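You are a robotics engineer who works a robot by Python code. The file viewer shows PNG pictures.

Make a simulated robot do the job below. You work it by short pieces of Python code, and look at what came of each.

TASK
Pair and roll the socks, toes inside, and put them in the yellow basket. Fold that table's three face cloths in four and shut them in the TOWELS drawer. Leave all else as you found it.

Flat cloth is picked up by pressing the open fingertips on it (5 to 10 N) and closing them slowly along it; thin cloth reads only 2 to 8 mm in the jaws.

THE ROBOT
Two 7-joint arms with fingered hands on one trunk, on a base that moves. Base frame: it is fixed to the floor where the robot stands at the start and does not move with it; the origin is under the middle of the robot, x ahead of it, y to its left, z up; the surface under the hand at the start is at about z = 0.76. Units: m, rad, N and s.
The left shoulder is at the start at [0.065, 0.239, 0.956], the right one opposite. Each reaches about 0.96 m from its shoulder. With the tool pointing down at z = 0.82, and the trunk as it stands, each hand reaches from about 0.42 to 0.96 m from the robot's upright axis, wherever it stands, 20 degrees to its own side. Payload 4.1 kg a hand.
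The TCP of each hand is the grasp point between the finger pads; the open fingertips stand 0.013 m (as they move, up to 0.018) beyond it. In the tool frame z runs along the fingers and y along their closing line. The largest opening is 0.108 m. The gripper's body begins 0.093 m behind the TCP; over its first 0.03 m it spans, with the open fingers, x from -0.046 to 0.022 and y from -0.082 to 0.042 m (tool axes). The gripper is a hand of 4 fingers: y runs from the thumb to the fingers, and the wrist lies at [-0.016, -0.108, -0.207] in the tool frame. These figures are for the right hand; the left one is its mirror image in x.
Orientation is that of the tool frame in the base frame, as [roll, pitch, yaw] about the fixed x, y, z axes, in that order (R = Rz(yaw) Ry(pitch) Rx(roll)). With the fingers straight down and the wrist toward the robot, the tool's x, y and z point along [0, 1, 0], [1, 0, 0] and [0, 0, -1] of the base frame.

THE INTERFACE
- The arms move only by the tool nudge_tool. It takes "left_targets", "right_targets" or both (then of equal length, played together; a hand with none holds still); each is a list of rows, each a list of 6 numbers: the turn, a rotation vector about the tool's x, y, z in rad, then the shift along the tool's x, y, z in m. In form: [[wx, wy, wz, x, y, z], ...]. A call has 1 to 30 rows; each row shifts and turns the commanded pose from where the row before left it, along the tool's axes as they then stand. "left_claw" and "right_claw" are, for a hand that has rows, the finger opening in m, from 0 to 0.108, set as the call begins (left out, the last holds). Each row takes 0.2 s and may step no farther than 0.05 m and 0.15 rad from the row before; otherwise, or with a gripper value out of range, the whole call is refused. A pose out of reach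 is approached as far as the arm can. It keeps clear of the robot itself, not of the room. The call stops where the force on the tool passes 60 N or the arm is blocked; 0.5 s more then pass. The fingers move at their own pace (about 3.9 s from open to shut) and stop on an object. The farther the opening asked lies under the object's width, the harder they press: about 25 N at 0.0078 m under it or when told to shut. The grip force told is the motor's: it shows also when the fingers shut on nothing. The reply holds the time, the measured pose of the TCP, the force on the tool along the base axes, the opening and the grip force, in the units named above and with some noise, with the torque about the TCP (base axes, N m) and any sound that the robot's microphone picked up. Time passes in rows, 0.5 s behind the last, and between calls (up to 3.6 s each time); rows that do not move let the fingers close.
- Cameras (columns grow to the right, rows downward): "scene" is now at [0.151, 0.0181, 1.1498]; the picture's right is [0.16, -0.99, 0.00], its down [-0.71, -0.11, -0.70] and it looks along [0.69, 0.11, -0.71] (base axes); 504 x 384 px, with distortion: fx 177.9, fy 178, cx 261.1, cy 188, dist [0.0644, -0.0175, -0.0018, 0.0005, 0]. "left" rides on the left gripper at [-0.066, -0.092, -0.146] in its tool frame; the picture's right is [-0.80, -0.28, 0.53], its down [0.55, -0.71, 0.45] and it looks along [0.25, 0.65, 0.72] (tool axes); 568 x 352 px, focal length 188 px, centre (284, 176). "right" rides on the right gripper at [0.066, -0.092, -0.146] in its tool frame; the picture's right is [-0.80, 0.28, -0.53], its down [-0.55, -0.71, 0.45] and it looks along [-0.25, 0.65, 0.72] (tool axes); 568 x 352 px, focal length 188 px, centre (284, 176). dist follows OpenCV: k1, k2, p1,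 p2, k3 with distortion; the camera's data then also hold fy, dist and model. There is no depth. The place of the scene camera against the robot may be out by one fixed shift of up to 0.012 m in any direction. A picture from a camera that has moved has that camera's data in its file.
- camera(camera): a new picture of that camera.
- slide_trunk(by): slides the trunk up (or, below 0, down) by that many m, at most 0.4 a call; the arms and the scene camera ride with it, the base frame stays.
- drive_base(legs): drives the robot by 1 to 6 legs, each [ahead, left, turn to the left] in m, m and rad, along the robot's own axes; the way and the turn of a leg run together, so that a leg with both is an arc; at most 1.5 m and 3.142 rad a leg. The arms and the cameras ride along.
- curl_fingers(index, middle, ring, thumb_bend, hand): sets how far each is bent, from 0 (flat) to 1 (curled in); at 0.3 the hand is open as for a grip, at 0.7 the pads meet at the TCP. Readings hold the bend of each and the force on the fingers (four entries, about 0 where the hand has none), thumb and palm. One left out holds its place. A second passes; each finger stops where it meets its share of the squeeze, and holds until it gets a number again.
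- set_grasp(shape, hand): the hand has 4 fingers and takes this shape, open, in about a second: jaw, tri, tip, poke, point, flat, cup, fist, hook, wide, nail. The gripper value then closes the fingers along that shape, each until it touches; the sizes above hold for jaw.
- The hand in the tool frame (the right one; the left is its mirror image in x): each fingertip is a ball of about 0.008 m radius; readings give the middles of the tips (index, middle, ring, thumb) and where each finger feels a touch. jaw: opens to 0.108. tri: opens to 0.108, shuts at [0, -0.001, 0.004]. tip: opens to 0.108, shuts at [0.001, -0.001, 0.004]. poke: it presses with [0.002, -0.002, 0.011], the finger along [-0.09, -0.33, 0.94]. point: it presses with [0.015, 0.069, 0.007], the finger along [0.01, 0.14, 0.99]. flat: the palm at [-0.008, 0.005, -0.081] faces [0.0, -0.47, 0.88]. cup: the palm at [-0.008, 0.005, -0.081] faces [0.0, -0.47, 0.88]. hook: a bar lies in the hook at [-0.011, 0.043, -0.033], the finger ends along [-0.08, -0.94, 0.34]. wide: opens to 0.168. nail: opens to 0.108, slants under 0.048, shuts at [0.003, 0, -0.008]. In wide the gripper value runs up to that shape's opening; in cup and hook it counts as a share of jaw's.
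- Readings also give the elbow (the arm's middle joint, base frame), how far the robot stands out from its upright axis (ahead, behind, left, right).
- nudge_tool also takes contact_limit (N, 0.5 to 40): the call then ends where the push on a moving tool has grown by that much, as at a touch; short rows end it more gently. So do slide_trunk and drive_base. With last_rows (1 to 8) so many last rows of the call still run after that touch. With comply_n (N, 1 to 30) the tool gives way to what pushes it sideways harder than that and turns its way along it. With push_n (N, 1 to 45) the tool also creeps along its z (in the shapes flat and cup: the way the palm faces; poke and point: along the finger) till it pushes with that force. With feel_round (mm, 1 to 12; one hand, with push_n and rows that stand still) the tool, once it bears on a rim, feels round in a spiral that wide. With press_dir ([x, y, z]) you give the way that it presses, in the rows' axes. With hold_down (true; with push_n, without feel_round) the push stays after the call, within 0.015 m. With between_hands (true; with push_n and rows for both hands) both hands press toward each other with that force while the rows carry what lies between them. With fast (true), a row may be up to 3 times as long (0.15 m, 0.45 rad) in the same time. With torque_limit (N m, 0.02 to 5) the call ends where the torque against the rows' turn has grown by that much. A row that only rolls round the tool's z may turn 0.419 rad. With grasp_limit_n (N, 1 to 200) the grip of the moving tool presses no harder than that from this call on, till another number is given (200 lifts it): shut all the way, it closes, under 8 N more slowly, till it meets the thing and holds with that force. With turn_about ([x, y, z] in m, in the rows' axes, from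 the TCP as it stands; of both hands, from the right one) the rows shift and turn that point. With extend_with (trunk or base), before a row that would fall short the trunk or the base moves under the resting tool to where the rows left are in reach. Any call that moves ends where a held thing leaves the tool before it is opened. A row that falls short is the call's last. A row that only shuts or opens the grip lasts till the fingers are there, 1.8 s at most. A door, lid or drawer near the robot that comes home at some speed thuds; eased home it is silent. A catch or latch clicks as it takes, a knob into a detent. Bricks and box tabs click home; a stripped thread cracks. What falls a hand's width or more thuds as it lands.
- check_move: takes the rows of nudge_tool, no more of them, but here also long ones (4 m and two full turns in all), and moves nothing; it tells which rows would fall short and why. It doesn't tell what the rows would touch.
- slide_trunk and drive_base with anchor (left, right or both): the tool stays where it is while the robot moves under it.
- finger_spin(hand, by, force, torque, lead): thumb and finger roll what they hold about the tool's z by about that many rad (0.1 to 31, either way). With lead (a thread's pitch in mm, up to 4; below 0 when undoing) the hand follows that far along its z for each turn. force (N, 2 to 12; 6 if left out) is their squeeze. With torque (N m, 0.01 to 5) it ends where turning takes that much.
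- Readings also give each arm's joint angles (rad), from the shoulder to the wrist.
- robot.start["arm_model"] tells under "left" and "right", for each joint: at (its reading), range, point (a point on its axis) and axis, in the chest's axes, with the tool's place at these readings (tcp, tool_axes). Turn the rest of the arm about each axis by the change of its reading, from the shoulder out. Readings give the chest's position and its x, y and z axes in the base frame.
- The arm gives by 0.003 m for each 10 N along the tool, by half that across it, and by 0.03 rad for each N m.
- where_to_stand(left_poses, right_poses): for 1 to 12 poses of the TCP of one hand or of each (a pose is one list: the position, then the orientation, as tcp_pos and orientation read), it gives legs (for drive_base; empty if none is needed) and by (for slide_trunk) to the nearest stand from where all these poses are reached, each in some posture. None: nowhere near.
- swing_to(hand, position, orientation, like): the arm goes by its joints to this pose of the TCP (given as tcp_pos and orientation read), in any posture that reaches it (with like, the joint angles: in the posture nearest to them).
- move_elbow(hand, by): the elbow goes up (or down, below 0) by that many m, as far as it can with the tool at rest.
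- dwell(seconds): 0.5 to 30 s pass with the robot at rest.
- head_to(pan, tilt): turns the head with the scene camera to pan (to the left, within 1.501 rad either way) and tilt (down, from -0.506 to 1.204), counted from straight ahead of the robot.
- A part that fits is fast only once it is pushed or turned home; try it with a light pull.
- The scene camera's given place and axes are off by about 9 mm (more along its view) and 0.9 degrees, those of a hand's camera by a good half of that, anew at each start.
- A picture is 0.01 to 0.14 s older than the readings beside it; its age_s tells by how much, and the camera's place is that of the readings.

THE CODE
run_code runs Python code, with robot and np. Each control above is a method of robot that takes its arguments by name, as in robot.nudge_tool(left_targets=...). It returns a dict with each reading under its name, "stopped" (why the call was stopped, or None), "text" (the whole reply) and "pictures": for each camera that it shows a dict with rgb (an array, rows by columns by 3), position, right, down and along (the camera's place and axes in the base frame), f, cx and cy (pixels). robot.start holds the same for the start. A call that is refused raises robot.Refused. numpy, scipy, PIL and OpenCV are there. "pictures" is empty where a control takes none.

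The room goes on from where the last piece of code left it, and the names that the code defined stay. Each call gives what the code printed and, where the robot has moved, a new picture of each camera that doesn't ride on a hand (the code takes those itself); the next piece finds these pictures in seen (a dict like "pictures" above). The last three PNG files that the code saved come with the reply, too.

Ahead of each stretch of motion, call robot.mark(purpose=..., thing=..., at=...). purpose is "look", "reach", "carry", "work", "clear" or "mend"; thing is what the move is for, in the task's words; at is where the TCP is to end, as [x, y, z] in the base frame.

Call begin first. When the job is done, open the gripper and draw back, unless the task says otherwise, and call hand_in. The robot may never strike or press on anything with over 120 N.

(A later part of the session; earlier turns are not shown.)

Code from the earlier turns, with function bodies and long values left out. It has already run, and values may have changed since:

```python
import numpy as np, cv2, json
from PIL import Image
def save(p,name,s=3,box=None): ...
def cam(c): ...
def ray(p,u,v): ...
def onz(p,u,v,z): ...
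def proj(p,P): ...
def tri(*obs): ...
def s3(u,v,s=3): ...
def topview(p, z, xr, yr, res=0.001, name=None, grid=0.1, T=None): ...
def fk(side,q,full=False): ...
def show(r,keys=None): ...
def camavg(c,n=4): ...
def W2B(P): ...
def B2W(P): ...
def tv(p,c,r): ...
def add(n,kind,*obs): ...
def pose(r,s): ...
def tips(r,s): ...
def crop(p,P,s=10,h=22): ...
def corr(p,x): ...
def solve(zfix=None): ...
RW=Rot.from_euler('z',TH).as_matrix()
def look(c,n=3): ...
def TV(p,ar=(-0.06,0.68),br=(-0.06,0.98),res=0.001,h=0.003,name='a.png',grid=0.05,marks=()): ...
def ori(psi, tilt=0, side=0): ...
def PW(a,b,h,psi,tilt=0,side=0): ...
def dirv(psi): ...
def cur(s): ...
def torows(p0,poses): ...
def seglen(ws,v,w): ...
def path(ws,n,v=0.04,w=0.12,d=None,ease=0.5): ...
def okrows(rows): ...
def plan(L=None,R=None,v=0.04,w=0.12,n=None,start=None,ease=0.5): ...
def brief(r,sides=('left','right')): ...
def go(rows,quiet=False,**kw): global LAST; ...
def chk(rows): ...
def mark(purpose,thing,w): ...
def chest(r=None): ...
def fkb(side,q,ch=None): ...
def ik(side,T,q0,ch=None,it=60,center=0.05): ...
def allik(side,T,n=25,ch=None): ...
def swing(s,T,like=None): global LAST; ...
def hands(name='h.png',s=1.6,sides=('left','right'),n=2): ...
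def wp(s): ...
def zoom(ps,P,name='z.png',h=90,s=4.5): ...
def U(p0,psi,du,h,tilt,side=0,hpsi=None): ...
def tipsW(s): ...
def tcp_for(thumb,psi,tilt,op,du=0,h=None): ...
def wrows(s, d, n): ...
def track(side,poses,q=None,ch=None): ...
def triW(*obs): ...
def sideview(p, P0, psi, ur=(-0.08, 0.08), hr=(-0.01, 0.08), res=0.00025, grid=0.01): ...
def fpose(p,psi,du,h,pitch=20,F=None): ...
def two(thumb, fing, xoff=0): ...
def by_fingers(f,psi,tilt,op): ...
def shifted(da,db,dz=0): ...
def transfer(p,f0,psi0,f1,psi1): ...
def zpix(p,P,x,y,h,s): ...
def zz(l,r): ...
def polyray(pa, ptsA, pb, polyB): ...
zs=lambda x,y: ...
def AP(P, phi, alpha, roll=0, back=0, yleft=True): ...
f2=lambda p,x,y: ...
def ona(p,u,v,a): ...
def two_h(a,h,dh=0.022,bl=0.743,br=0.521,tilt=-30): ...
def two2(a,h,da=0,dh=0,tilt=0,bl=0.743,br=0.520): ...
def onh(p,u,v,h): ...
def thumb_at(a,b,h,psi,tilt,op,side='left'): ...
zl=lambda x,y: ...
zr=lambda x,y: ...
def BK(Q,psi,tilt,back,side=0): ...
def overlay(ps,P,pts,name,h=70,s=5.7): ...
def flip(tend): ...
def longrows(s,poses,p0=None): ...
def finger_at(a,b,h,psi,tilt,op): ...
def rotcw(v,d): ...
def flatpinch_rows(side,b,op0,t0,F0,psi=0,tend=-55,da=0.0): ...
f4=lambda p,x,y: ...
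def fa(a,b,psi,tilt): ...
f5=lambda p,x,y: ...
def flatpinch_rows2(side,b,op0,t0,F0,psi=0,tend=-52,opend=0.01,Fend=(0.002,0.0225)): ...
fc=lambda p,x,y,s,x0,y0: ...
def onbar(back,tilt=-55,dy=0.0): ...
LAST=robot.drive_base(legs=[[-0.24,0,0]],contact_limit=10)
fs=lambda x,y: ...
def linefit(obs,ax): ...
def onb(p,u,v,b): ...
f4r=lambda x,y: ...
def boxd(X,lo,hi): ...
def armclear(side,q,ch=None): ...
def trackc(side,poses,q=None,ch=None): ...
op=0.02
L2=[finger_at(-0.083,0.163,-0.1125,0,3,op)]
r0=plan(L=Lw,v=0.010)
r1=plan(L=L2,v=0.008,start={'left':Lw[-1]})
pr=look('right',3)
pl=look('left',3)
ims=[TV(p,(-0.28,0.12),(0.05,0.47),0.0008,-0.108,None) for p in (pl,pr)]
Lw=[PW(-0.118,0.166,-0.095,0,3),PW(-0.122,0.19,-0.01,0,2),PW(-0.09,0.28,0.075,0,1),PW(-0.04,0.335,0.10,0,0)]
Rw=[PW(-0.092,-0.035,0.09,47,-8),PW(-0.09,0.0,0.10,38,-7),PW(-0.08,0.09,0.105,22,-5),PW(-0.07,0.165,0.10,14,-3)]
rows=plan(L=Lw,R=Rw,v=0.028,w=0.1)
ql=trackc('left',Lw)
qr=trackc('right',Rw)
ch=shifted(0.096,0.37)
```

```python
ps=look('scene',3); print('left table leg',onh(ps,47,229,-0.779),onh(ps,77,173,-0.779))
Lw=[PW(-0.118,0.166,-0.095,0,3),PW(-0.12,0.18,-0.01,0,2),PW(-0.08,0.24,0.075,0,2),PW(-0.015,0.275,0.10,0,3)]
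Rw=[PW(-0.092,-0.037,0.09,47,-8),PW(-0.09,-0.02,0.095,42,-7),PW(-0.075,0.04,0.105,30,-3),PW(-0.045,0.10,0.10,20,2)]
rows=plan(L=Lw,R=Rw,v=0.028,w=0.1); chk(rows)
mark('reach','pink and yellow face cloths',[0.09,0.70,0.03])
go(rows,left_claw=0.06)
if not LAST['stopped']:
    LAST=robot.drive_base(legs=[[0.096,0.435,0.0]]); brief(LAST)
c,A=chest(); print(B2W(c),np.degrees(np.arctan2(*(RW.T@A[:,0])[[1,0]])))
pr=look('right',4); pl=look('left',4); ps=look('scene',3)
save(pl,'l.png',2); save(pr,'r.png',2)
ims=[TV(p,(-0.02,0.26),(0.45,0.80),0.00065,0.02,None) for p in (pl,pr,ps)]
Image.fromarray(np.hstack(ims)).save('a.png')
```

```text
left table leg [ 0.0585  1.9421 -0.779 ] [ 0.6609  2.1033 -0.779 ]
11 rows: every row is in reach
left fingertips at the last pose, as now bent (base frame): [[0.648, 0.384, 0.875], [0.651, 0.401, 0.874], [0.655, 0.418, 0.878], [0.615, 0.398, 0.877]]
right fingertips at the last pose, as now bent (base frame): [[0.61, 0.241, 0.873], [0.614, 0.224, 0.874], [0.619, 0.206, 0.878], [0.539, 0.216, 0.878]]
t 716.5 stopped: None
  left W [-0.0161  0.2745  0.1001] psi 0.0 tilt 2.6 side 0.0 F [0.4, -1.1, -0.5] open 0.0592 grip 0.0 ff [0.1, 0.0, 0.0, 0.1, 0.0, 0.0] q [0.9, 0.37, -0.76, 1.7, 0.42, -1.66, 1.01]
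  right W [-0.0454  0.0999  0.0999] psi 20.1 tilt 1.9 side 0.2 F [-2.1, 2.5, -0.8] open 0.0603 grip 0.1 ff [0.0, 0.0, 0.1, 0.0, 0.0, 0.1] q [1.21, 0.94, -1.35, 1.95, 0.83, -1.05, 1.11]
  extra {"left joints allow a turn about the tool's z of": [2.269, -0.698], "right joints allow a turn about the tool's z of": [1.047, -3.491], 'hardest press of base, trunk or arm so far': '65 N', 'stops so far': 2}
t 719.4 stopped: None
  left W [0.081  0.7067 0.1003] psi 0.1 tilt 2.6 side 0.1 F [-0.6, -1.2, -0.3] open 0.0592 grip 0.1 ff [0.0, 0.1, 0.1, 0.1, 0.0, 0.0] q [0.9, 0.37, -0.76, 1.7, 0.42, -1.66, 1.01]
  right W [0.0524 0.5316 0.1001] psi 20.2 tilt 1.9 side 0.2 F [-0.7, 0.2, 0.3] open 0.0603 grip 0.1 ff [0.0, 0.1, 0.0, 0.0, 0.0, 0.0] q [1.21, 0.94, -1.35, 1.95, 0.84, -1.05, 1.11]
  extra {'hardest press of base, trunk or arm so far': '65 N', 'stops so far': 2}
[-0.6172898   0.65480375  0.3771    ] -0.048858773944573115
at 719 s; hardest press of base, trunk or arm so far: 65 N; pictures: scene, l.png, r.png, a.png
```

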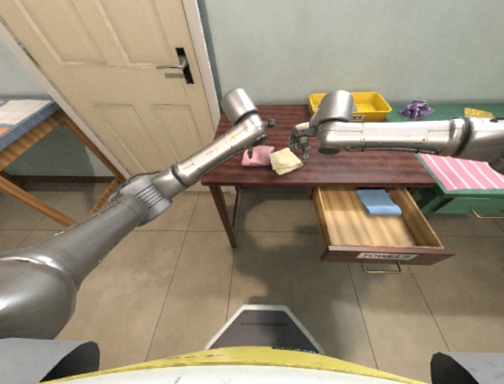

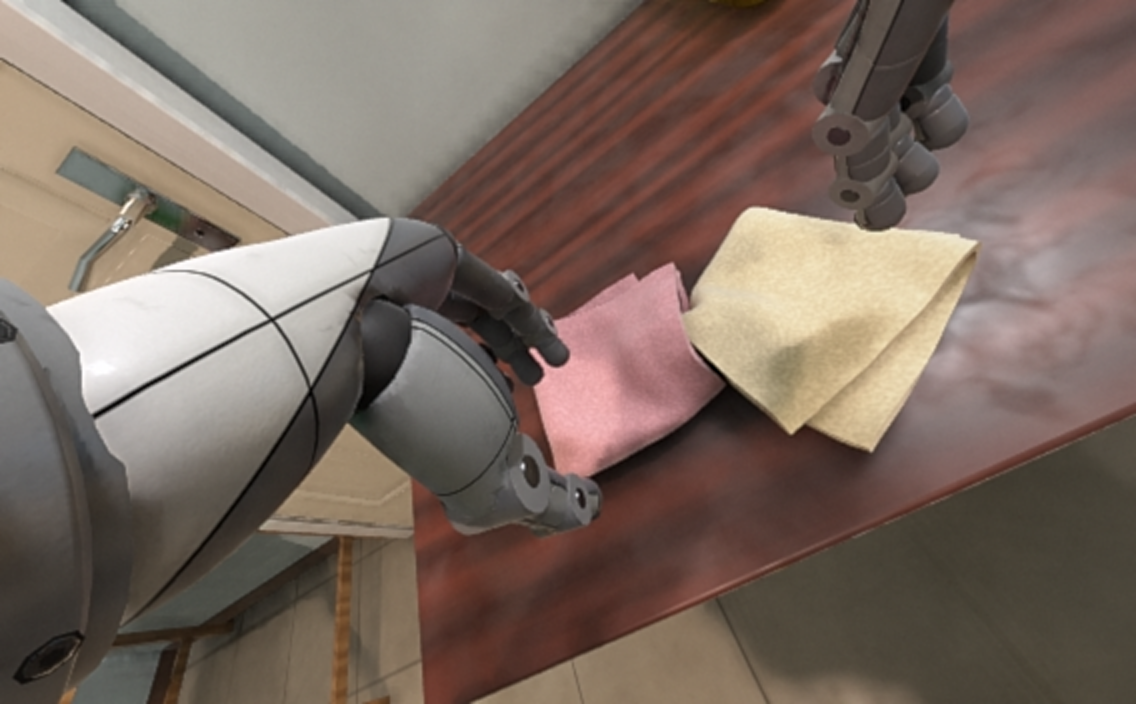

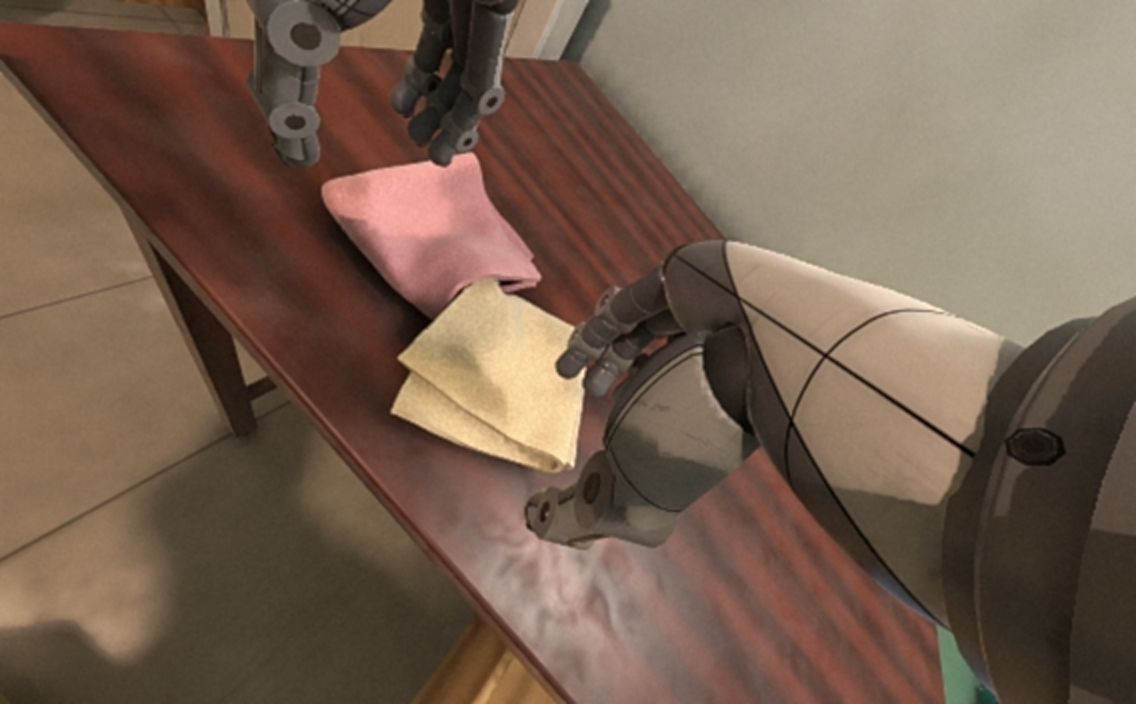

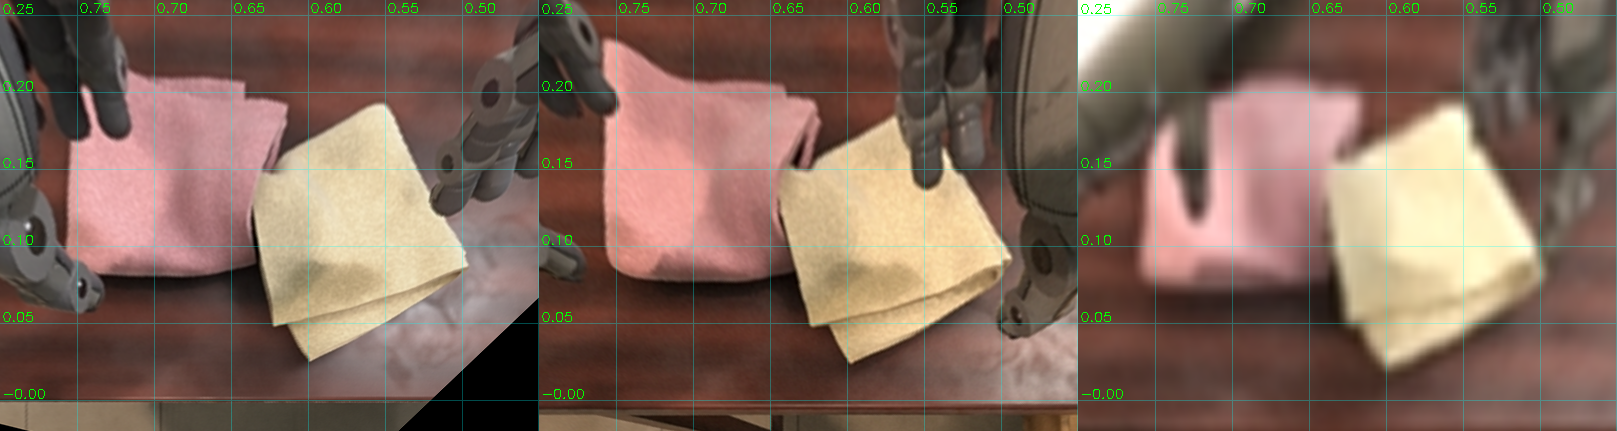

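```python
print('edge',[onh(*f2(pl,x,y),0.001) for x,y in [(600,632),(900,500),(1100,412)]],[onh(*f2(pr,x,y),0.001) for x,y in [(330,405),(500,600)]])
op=0.06; hc=0.0192
L0=[finger_at(0.131,0.702,0.06,0,4,op),finger_at(0.133,0.70,hc,0,5,op)]
R0=[finger_at(0.104,0.568,0.06,22,4,op),finger_at(0.108,0.574,hc,22,5,op)]
rows0=plan(L=L0,R=R0,v=0.013); chk(rows0)
def stage(u,tr,tl):
    d=np.array([-0.0855,0.08])*u if u<=1 else None
    db=0.08*min(1,u/0.75)
    fl=np.array([0.133-0.0855*u,0.70+db]); fr=np.array([0.108-0.096*u,0.574+db+0.006*u])
    return finger_at(*fl,hc,0,tl,op),finger_at(*fr,hc,22-12*u,tr,op)
S=[stage(0.25,4,5),stage(0.5,-3,4),stage(0.75,-20,1),stage(1.0,-38,-10)]
for l,r in S: print('thumbs',B2W(l[0]+l[1]@np.array([0.004,-op/2-0.008,0.003])).round(3),B2W(r[0]+r[1]@np.array([-0.004,-op/2-0.008,0.003])).round(3))
r=robot.check_move(left_targets=longrows('left',L0+[s[0] for s in S]),right_targets=longrows('right',R0+[s[1] for s in S])); print(r['text'])
trackc('right',R0+[s[1] for s in S]+[PW(-0.008,0.658,0.013,10,-41)])
```

```text
edge [array([0.0056, 0.7716, 0.001 ]), array([0.0049, 0.6   , 0.001 ]), array([0.0046, 0.5182, 0.001 ])] [array([0.0075, 0.6244, 0.001 ]), array([0.0071, 0.4727, 0.001 ])]
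7 rows: every row is in reach
left fingertips at the last pose, as now bent (base frame): [[0.848, 0.783, 0.799], [0.851, 0.801, 0.799], [0.855, 0.819, 0.803], [0.776, 0.807, 0.806]]
right fingertips at the last pose, as now bent (base frame): [[0.802, 0.678, 0.798], [0.806, 0.661, 0.799], [0.812, 0.644, 0.803], [0.731, 0.65, 0.806]]
thumbs [0.036 0.731 0.027] [0.014 0.574 0.025]
thumbs [0.015 0.757 0.025] [-0.012  0.606  0.016]
thumbs [-0.007  0.784  0.022] [-0.033  0.638 -0.006]
thumbs [-0.028  0.784  0.007] [-0.047  0.646 -0.027]
every row is in reach
left fingertips at the last pose, as now bent (base frame): [[0.777, 0.876, 0.798], [0.78, 0.894, 0.798], [0.782, 0.912, 0.802], [0.705, 0.9, 0.786]]
right fingertips at the last pose, as now bent (base frame): [[0.723, 0.779, 0.797], [0.723, 0.761, 0.798], [0.722, 0.743, 0.802], [0.663, 0.766, 0.752]]
   [0.069 0.554 0.067] [ 1.15  0.81 -1.3   1.8   0.85 -1.06  0.99] err 0.000 {'drawer': 0.238, 'handle': 0.339, 'table': 0.198, 'green': 0.35} [-0.86  0.24 -0.46] [-0.21  0.22  0.31]
   [0.073 0.56  0.026] [ 1.08  0.74 -1.27  1.72  0.8  -1.06  0.95] err 0.000 {'drawer': 0.207, 'handle': 0.303, 'table': 0.159, 'green': 0.334} [-0.86  0.28 -0.43] [-0.21  0.24  0.27]
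   [0.048 0.59  0.026] [ 1.06  0.7  -1.28  1.79  0.7  -1.15  1.1 ] err 0.000 {'drawer': 0.208, 'handle': 0.29, 'table': 0.162, 'green': 0.332} [-0.85  0.19 -0.49] [-0.21  0.25  0.26]
   [0.023 0.62  0.021] [ 0.97  0.65 -1.28  1.88  0.44 -1.22  1.27] err 0.000 {'drawer': 0.173, 'handle': 0.251, 'table': 0.163, 'green': 0.321} [-0.79  0.09 -0.61] [-0.22  0.26  0.22]
   [-0.    0.65  0.01] [ 0.69  0.5  -1.19  1.9  -0.13 -1.25  1.29] err 0.000 {'drawer': 0.077, 'handle': 0.151, 'table': 0.165, 'green': 0.328} [-0.57  0.15 -0.81] [-0.29  0.28  0.12]
   [-0.02   0.654 -0.001] [ 0.38  0.36 -1.06  1.79 -0.73 -1.04  1.34] err 0.000 {'drawer': 0.036, 'handle': 0.085, 'table': 0.177, 'green': 0.402} [-0.29  0.18 -0.94] [-0.39  0.31  0.04]
   [-0.008  0.658  0.013] [ 0.34  0.31 -0.98  1.76 -0.79 -0.97  1.29] err 0.000 {'drawer': 0.037, 'handle': 0.088, 'table': 0.17, 'green': 0.421} [-0.24  0.23 -0.94] [-0.4   0.33  0.03]
at 719 s; hardest press of base, trunk or arm so far: 65 N; pictures: scene
```

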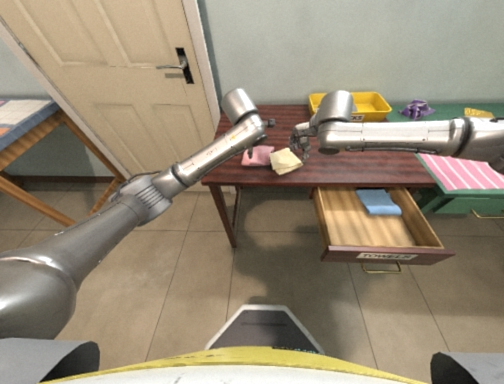

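```python
mark('reach','pink and yellow face cloths',B2W(L0[-1][0]))
go(rows0); print(tipsW('left')[:2],tipsW('right')[:2])
pr=look('right',3); pl=look('left',3)
save(pl,'l.png',2); save(pr,'r.png',2)
```

```text
t 721.2 stopped: None
  left W [0.0957 0.701  0.0288] psi 0.1 tilt 4.6 side -0.2 F [-0.1, -1.5, 4.0] open 0.0589 grip 0.0 ff [0.0, 0.1, 0.0, 0.0, 0.0, 0.2] q [0.86, 0.32, -0.81, 1.53, 0.38, -1.51, 0.99]
  right W [0.0733 0.5607 0.0281] psi 21.9 tilt 4.7 side -0.1 F [-1.3, -1.2, 2.1] open 0.06 grip 0.0 ff [0.0, 0.0, 0.0, 0.0, 0.0, 0.1] q [1.16, 0.78, -1.39, 1.74, 0.82, -0.99, 1.03]
  extra {"left joints allow a turn about the tool's z of": [1.92, -0.349], "right joints allow a turn about the tool's z of": [0.349, -1.92], 'hardest press of base, trunk or arm so far': '65 N', 'stops so far': 2}
[[0.1328036  0.69288946 0.02182689]
 [0.13234043 0.71118727 0.02148686]] [[0.10419404 0.58170403 0.0199854 ]
 [0.11122397 0.56470112 0.02101072]]
at 721 s; hardest press of base, trunk or arm so far: 65 N; pictures: scene, l.png, r.png
```

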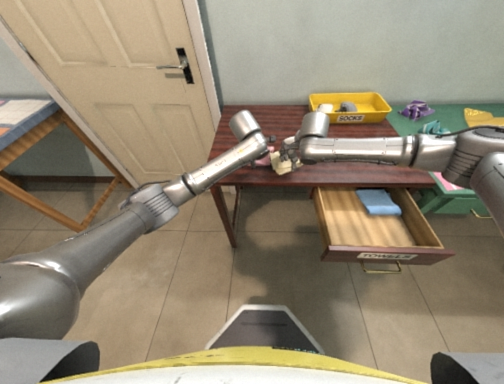

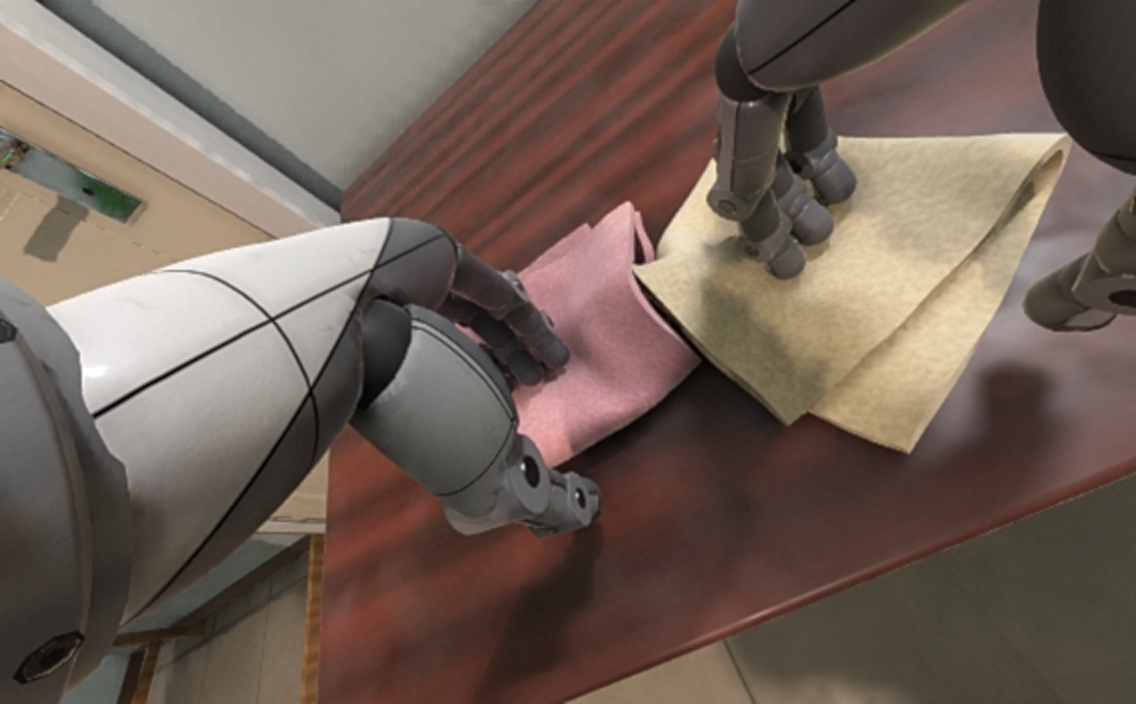

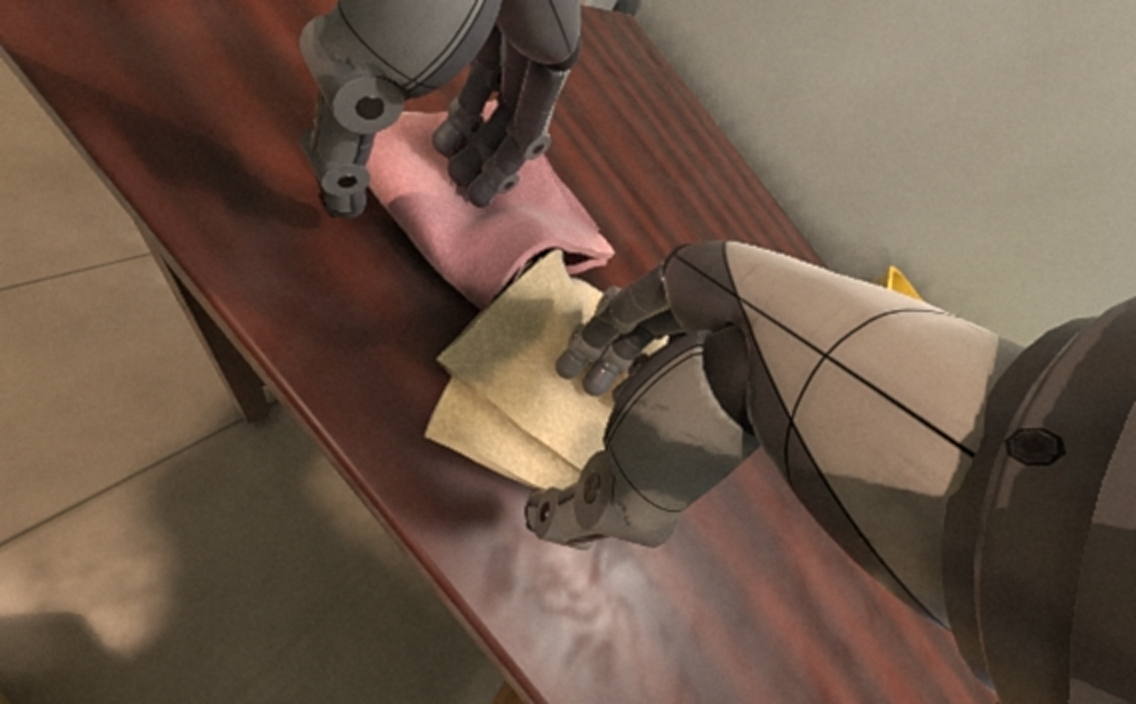

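```python
def stage(u,tr,tl,hl=0.0203,hr=0.0195):
    db=0.08*min(1,u/0.75)
    fl=np.array([0.133-0.0845*u,0.70+db]); fr=np.array([0.108-0.095*u,0.574+db+0.006*u])
    return finger_at(*fl,hl,0,tl,op),finger_at(*fr,hr,22-12*u,tr,op)
S=[stage(0.25,4,5),stage(0.5,-3,4),stage(0.75,-20,1),stage(1.0,-38,-10)]
rows=plan(L=[s[0] for s in S],R=[s[1] for s in S],v=0.010,w=0.075); chk(rows)
mark('carry','pink and yellow face cloths',B2W(S[-1][1][0]))
go(rows); print(tipsW('left'),tipsW('right')); print(armclear('right',np.array(LAST['right_joint angles'])))
pr=look('right',3); pl=look('left',3)
save(pl,'l.png',2); save(pr,'r.png',2); TV(pl,(-0.08,0.18),(0.55,0.87),0.0005,0.012,'a.png')
```

```text
17 rows: every row is in reach
left fingertips at the last pose, as now bent (base frame): [[0.778, 0.875, 0.798], [0.78, 0.893, 0.798], [0.783, 0.911, 0.802], [0.706, 0.899, 0.786]]
right fingertips at the last pose, as now bent (base frame): [[0.724, 0.778, 0.796], [0.723, 0.76, 0.797], [0.722, 0.742, 0.801], [0.663, 0.765, 0.752]]
t 725.1 stopped: None
  left W [0.0105 0.7808 0.0183] psi -0.4 tilt -9.9 side 0.0 F [2.5, -2.2, 4.8] open 0.0606 grip 0.1 ff [0.1, 0.0, 0.0, 0.0, 0.0, 0.1] q [0.53, 0.53, -0.84, 1.98, 0.05, -1.44, 1.07]
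  right W [-1.950e-02  6.548e-01 -1.000e-04] psi 10.0 tilt -37.8 side 0.0 F [0.0, -1.5, 2.5] open 0.0612 grip 0.0 ff [0.0, 0.1, 0.0, 0.0, 0.0, 0.0] q [0.76, 0.56, -1.52, 1.84, -0.58, -1.31, 1.77]
  extra {"left joints allow a turn about the tool's z of": [4.538, -1.222], "right joints allow a turn about the tool's z of": [0.698, -3.491], 'hardest press of base, trunk or arm so far': '65 N', 'stops so far': 2}
[[ 0.04772856  0.77213159  0.0202383 ]
 [ 0.04898288  0.79032349  0.02073993]
 [ 0.04755266  0.80703359  0.02493717]
 [-0.02669028  0.78543767  0.00917827]] [[ 0.01110729  0.66790535  0.01982366]
 [ 0.01477177  0.6501721   0.02011231]
 [ 0.01482868  0.63363162  0.02324749]
 [-0.04615841  0.64615057 -0.0248103 ]]
({'drawer': 0.061, 'handle': 0.139, 'table': 0.18, 'green': 0.32}, array([-0.22, -0.24, -0.95]), array([-0.28,  0.27,  0.14]))
at 725 s; hardest press of base, trunk or arm so far: 65 N; pictures: scene, l.png, r.png, a.png
```

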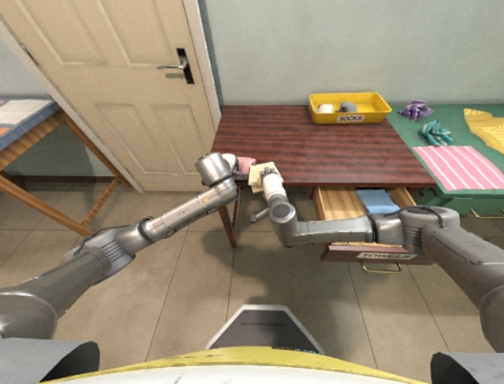

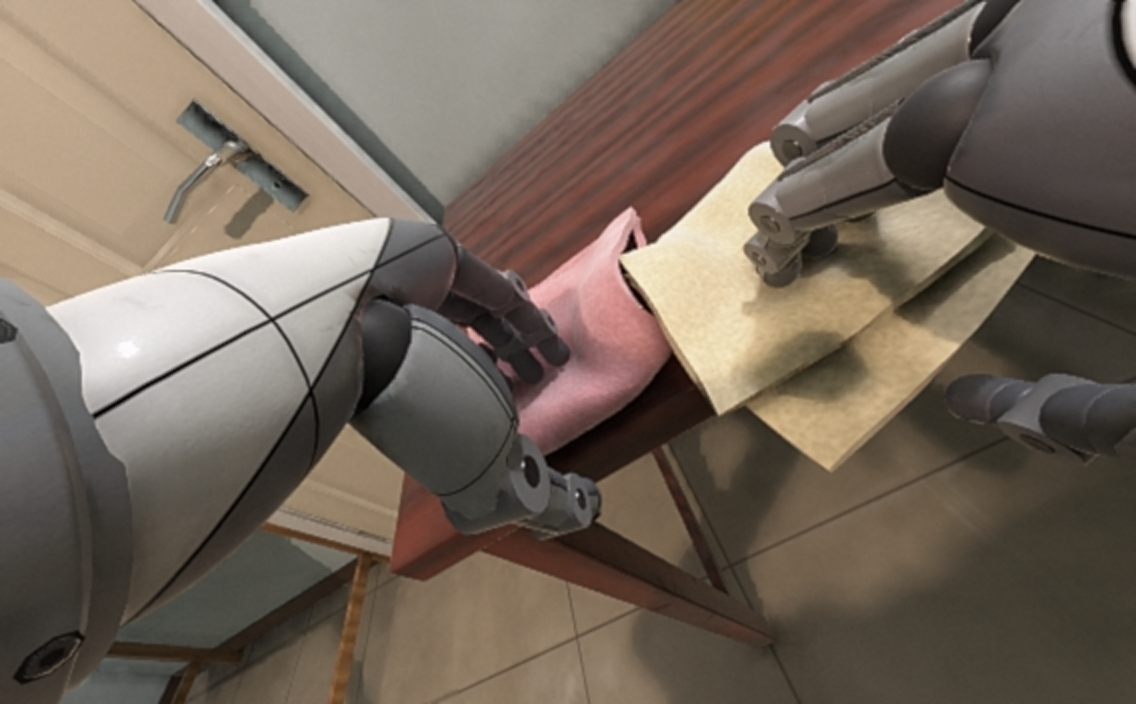

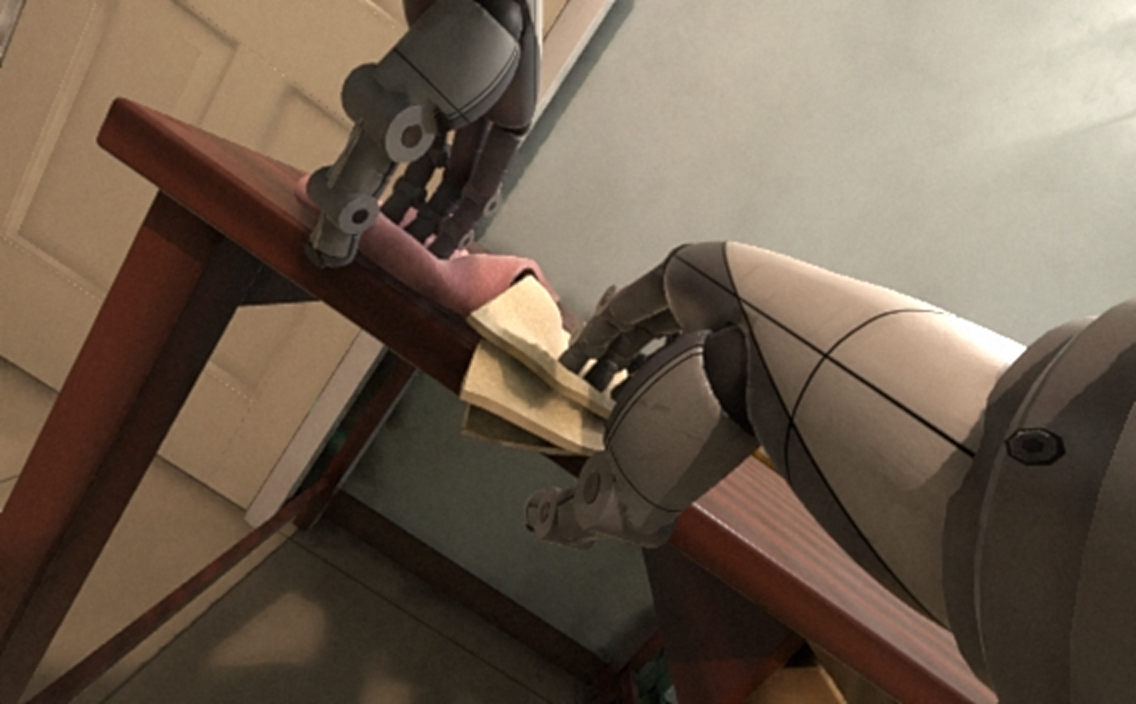

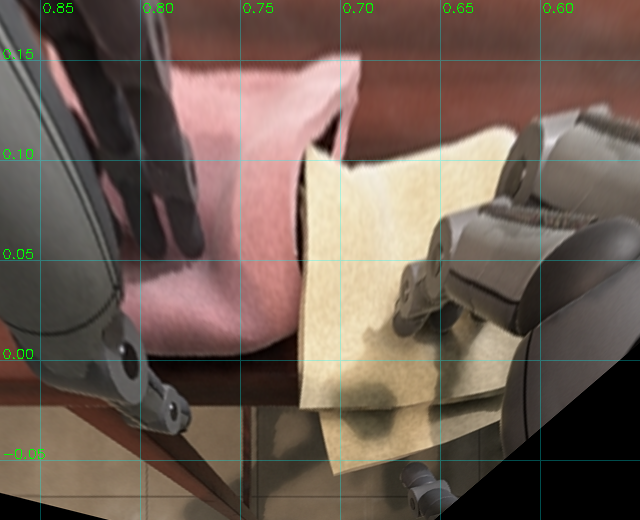

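```python
import inspect
brief(LAST)
print(tipsW('left').round(4)); print(tipsW('right').round(4))
ps=look('scene'); pl=look('left'); pr=look('right')
save(ps,'a.png',3); save(pl,'b.png',2.5); save(pr,'c.png',2.5)
```

```text
t 725.1 stopped: None
  left W [0.0105 0.7808 0.0183] psi -0.4 tilt -9.9 side 0.0 F [2.5, -2.2, 4.8] open 0.0606 grip 0.1 ff [0.1, 0.0, 0.0, 0.0, 0.0, 0.1] q [0.53, 0.53, -0.84, 1.98, 0.05, -1.44, 1.07]
  right W [-1.950e-02  6.548e-01 -1.000e-04] psi 10.0 tilt -37.8 side 0.0 F [0.0, -1.5, 2.5] open 0.0612 grip 0.0 ff [0.0, 0.1, 0.0, 0.0, 0.0, 0.0] q [0.76, 0.56, -1.52, 1.84, -0.58, -1.31, 1.77]
  extra {"left joints allow a turn about the tool's z of": [4.538, -1.222], "right joints allow a turn about the tool's z of": [0.698, -3.491], 'hardest press of base, trunk or arm so far': '65 N', 'stops so far': 2}
[[ 0.0477  0.7721  0.0202]
 [ 0.049   0.7903  0.0207]
 [ 0.0476  0.807   0.0249]
 [-0.0267  0.7854  0.0092]]
[[ 0.0111  0.6679  0.0198]
 [ 0.0148  0.6502  0.0201]
 [ 0.0148  0.6336  0.0232]
 [-0.0462  0.6462 -0.0248]]
at 725 s; hardest press of base, trunk or arm so far: 65 N; pictures: a.png, b.png, c.png
```

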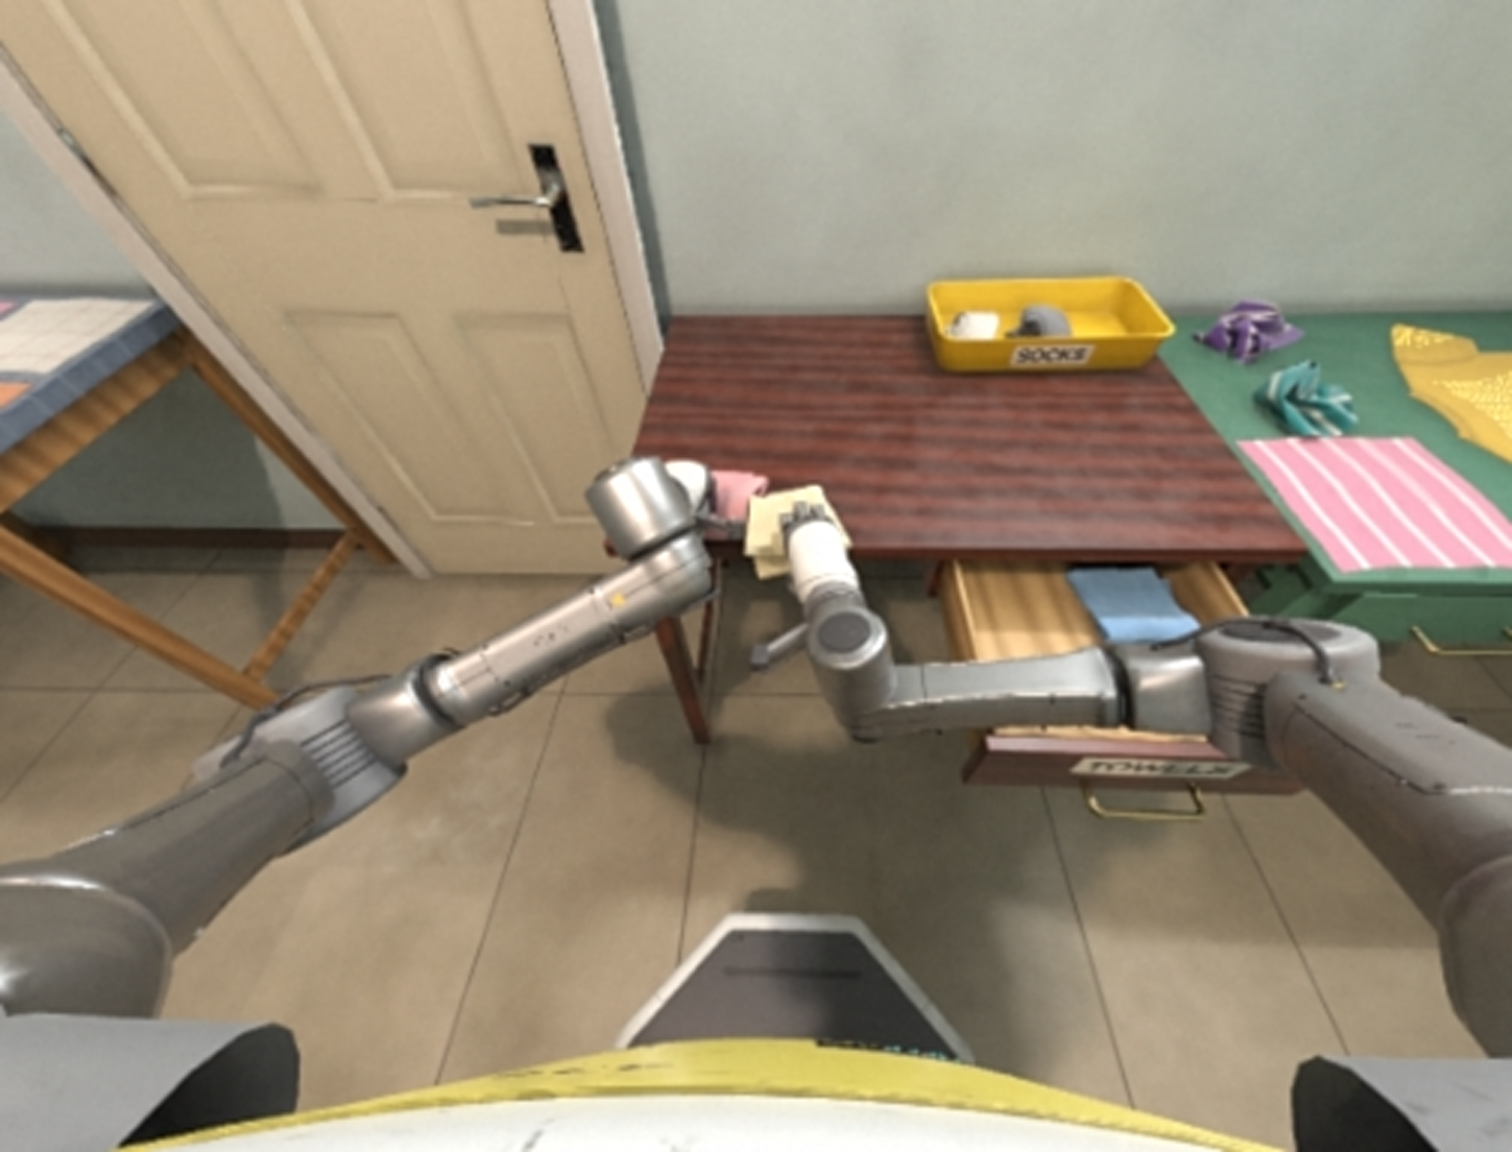

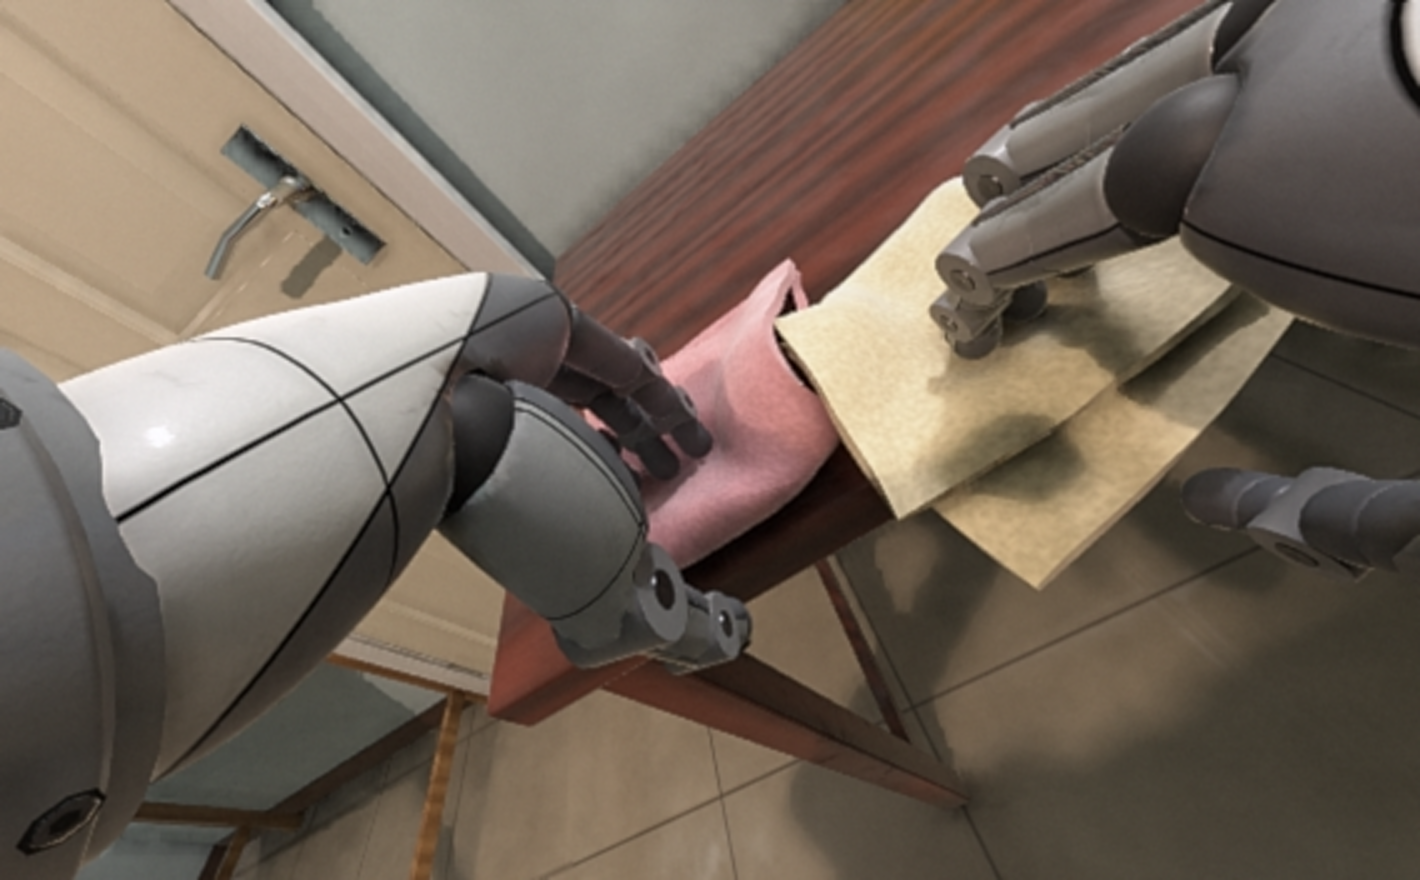

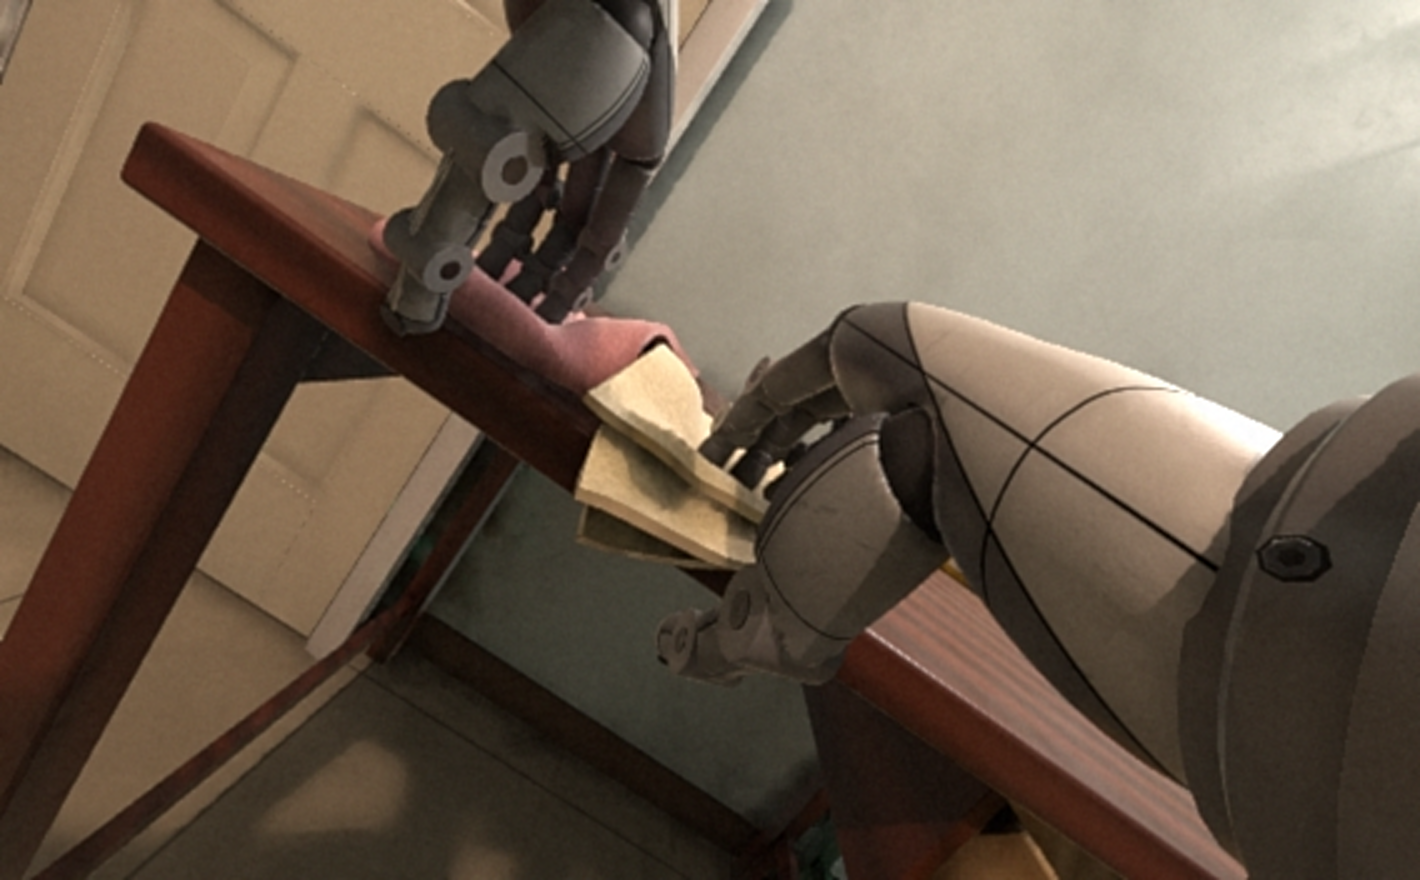

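```python
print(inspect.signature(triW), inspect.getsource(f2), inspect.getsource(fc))
try:
    print(triW((pl,1040/2.5,588/2.5),(pr,575/2.5,497/2.5)))
    print(triW((pl,899/2.5,518/2.5),(pr,584/2.5,394/2.5)))
except Exception as e: print('err',e)
save(pr,'c.png',8,(215,125,335,285)); save(pl,'b.png',6,(340,80,568,260))
def fp_poses(b,op0,t0,F0,psi=0,tend=-52,opend=0.01,Fend=(0.002,0.0225)):
    ops=np.array([op0,0.034,opend]); ts=[t0,tend,tend]
    Fa=[F0[0],0.0118,Fend[0]]; Fh=[F0[1],max(0.0225,F0[1]),Fend[1]]
    n=int(np.ceil((op0-opend)/0.0277/0.2)); out=[]
    for o in np.linspace(op0,opend,n+1)[1:]:
        f=lambda y: float(np.interp(-o,-ops,y))
        T=finger_at(f(Fa),b,f(Fh),psi,f(ts),o)
        out.append((o,T))
    return out
for o,T in fp_poses(0.659,0.06,-38,(0.013,0.0225),psi=10,tend=-41):
    th=B2W(T[0]+T[1]@np.array([-0.003,-o/2-0.008,0.003])); fi=B2W(T[0]+T[1]@np.array([0,o/2+0.008,0.004]))
    print(round(o,4),th.round(4),fi.round(4))
trackc('right',[T for o,T in fp_poses(0.659,0.06,-38,(0.013,0.0225),psi=10,tend=-41)][::2])
```

```text
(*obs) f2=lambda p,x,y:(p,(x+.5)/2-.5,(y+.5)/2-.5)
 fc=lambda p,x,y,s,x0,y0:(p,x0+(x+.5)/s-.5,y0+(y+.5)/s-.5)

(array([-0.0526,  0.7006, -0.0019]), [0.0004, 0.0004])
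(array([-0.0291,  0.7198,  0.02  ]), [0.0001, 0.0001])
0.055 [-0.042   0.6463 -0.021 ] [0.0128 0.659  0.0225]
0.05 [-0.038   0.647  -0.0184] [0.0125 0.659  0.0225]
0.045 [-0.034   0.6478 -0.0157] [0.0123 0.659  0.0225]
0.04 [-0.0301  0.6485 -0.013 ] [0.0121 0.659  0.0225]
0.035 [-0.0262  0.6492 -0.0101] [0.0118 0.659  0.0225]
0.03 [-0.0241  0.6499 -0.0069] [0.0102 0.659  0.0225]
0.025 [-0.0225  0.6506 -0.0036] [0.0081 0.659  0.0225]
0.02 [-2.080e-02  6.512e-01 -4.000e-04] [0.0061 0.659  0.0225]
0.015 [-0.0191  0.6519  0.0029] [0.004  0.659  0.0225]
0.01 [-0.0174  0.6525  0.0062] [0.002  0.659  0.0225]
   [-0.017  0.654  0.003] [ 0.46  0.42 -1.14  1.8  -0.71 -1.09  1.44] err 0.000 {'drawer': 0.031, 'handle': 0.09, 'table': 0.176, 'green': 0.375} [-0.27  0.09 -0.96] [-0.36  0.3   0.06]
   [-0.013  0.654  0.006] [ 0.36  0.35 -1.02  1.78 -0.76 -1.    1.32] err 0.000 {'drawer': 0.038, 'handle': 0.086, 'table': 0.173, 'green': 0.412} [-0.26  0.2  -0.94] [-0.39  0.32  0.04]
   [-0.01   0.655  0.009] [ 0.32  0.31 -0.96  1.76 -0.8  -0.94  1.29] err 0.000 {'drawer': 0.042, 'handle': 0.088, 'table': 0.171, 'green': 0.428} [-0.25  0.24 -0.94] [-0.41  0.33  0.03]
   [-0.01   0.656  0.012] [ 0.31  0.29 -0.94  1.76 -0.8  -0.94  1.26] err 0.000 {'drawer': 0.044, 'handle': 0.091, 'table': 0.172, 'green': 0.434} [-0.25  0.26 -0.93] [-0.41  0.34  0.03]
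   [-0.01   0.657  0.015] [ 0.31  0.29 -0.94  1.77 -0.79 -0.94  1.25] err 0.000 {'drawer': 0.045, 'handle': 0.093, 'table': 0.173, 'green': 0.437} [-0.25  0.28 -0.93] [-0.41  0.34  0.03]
at 725 s; hardest press of base, trunk or arm so far: 65 N; pictures: c.png, b.png
```

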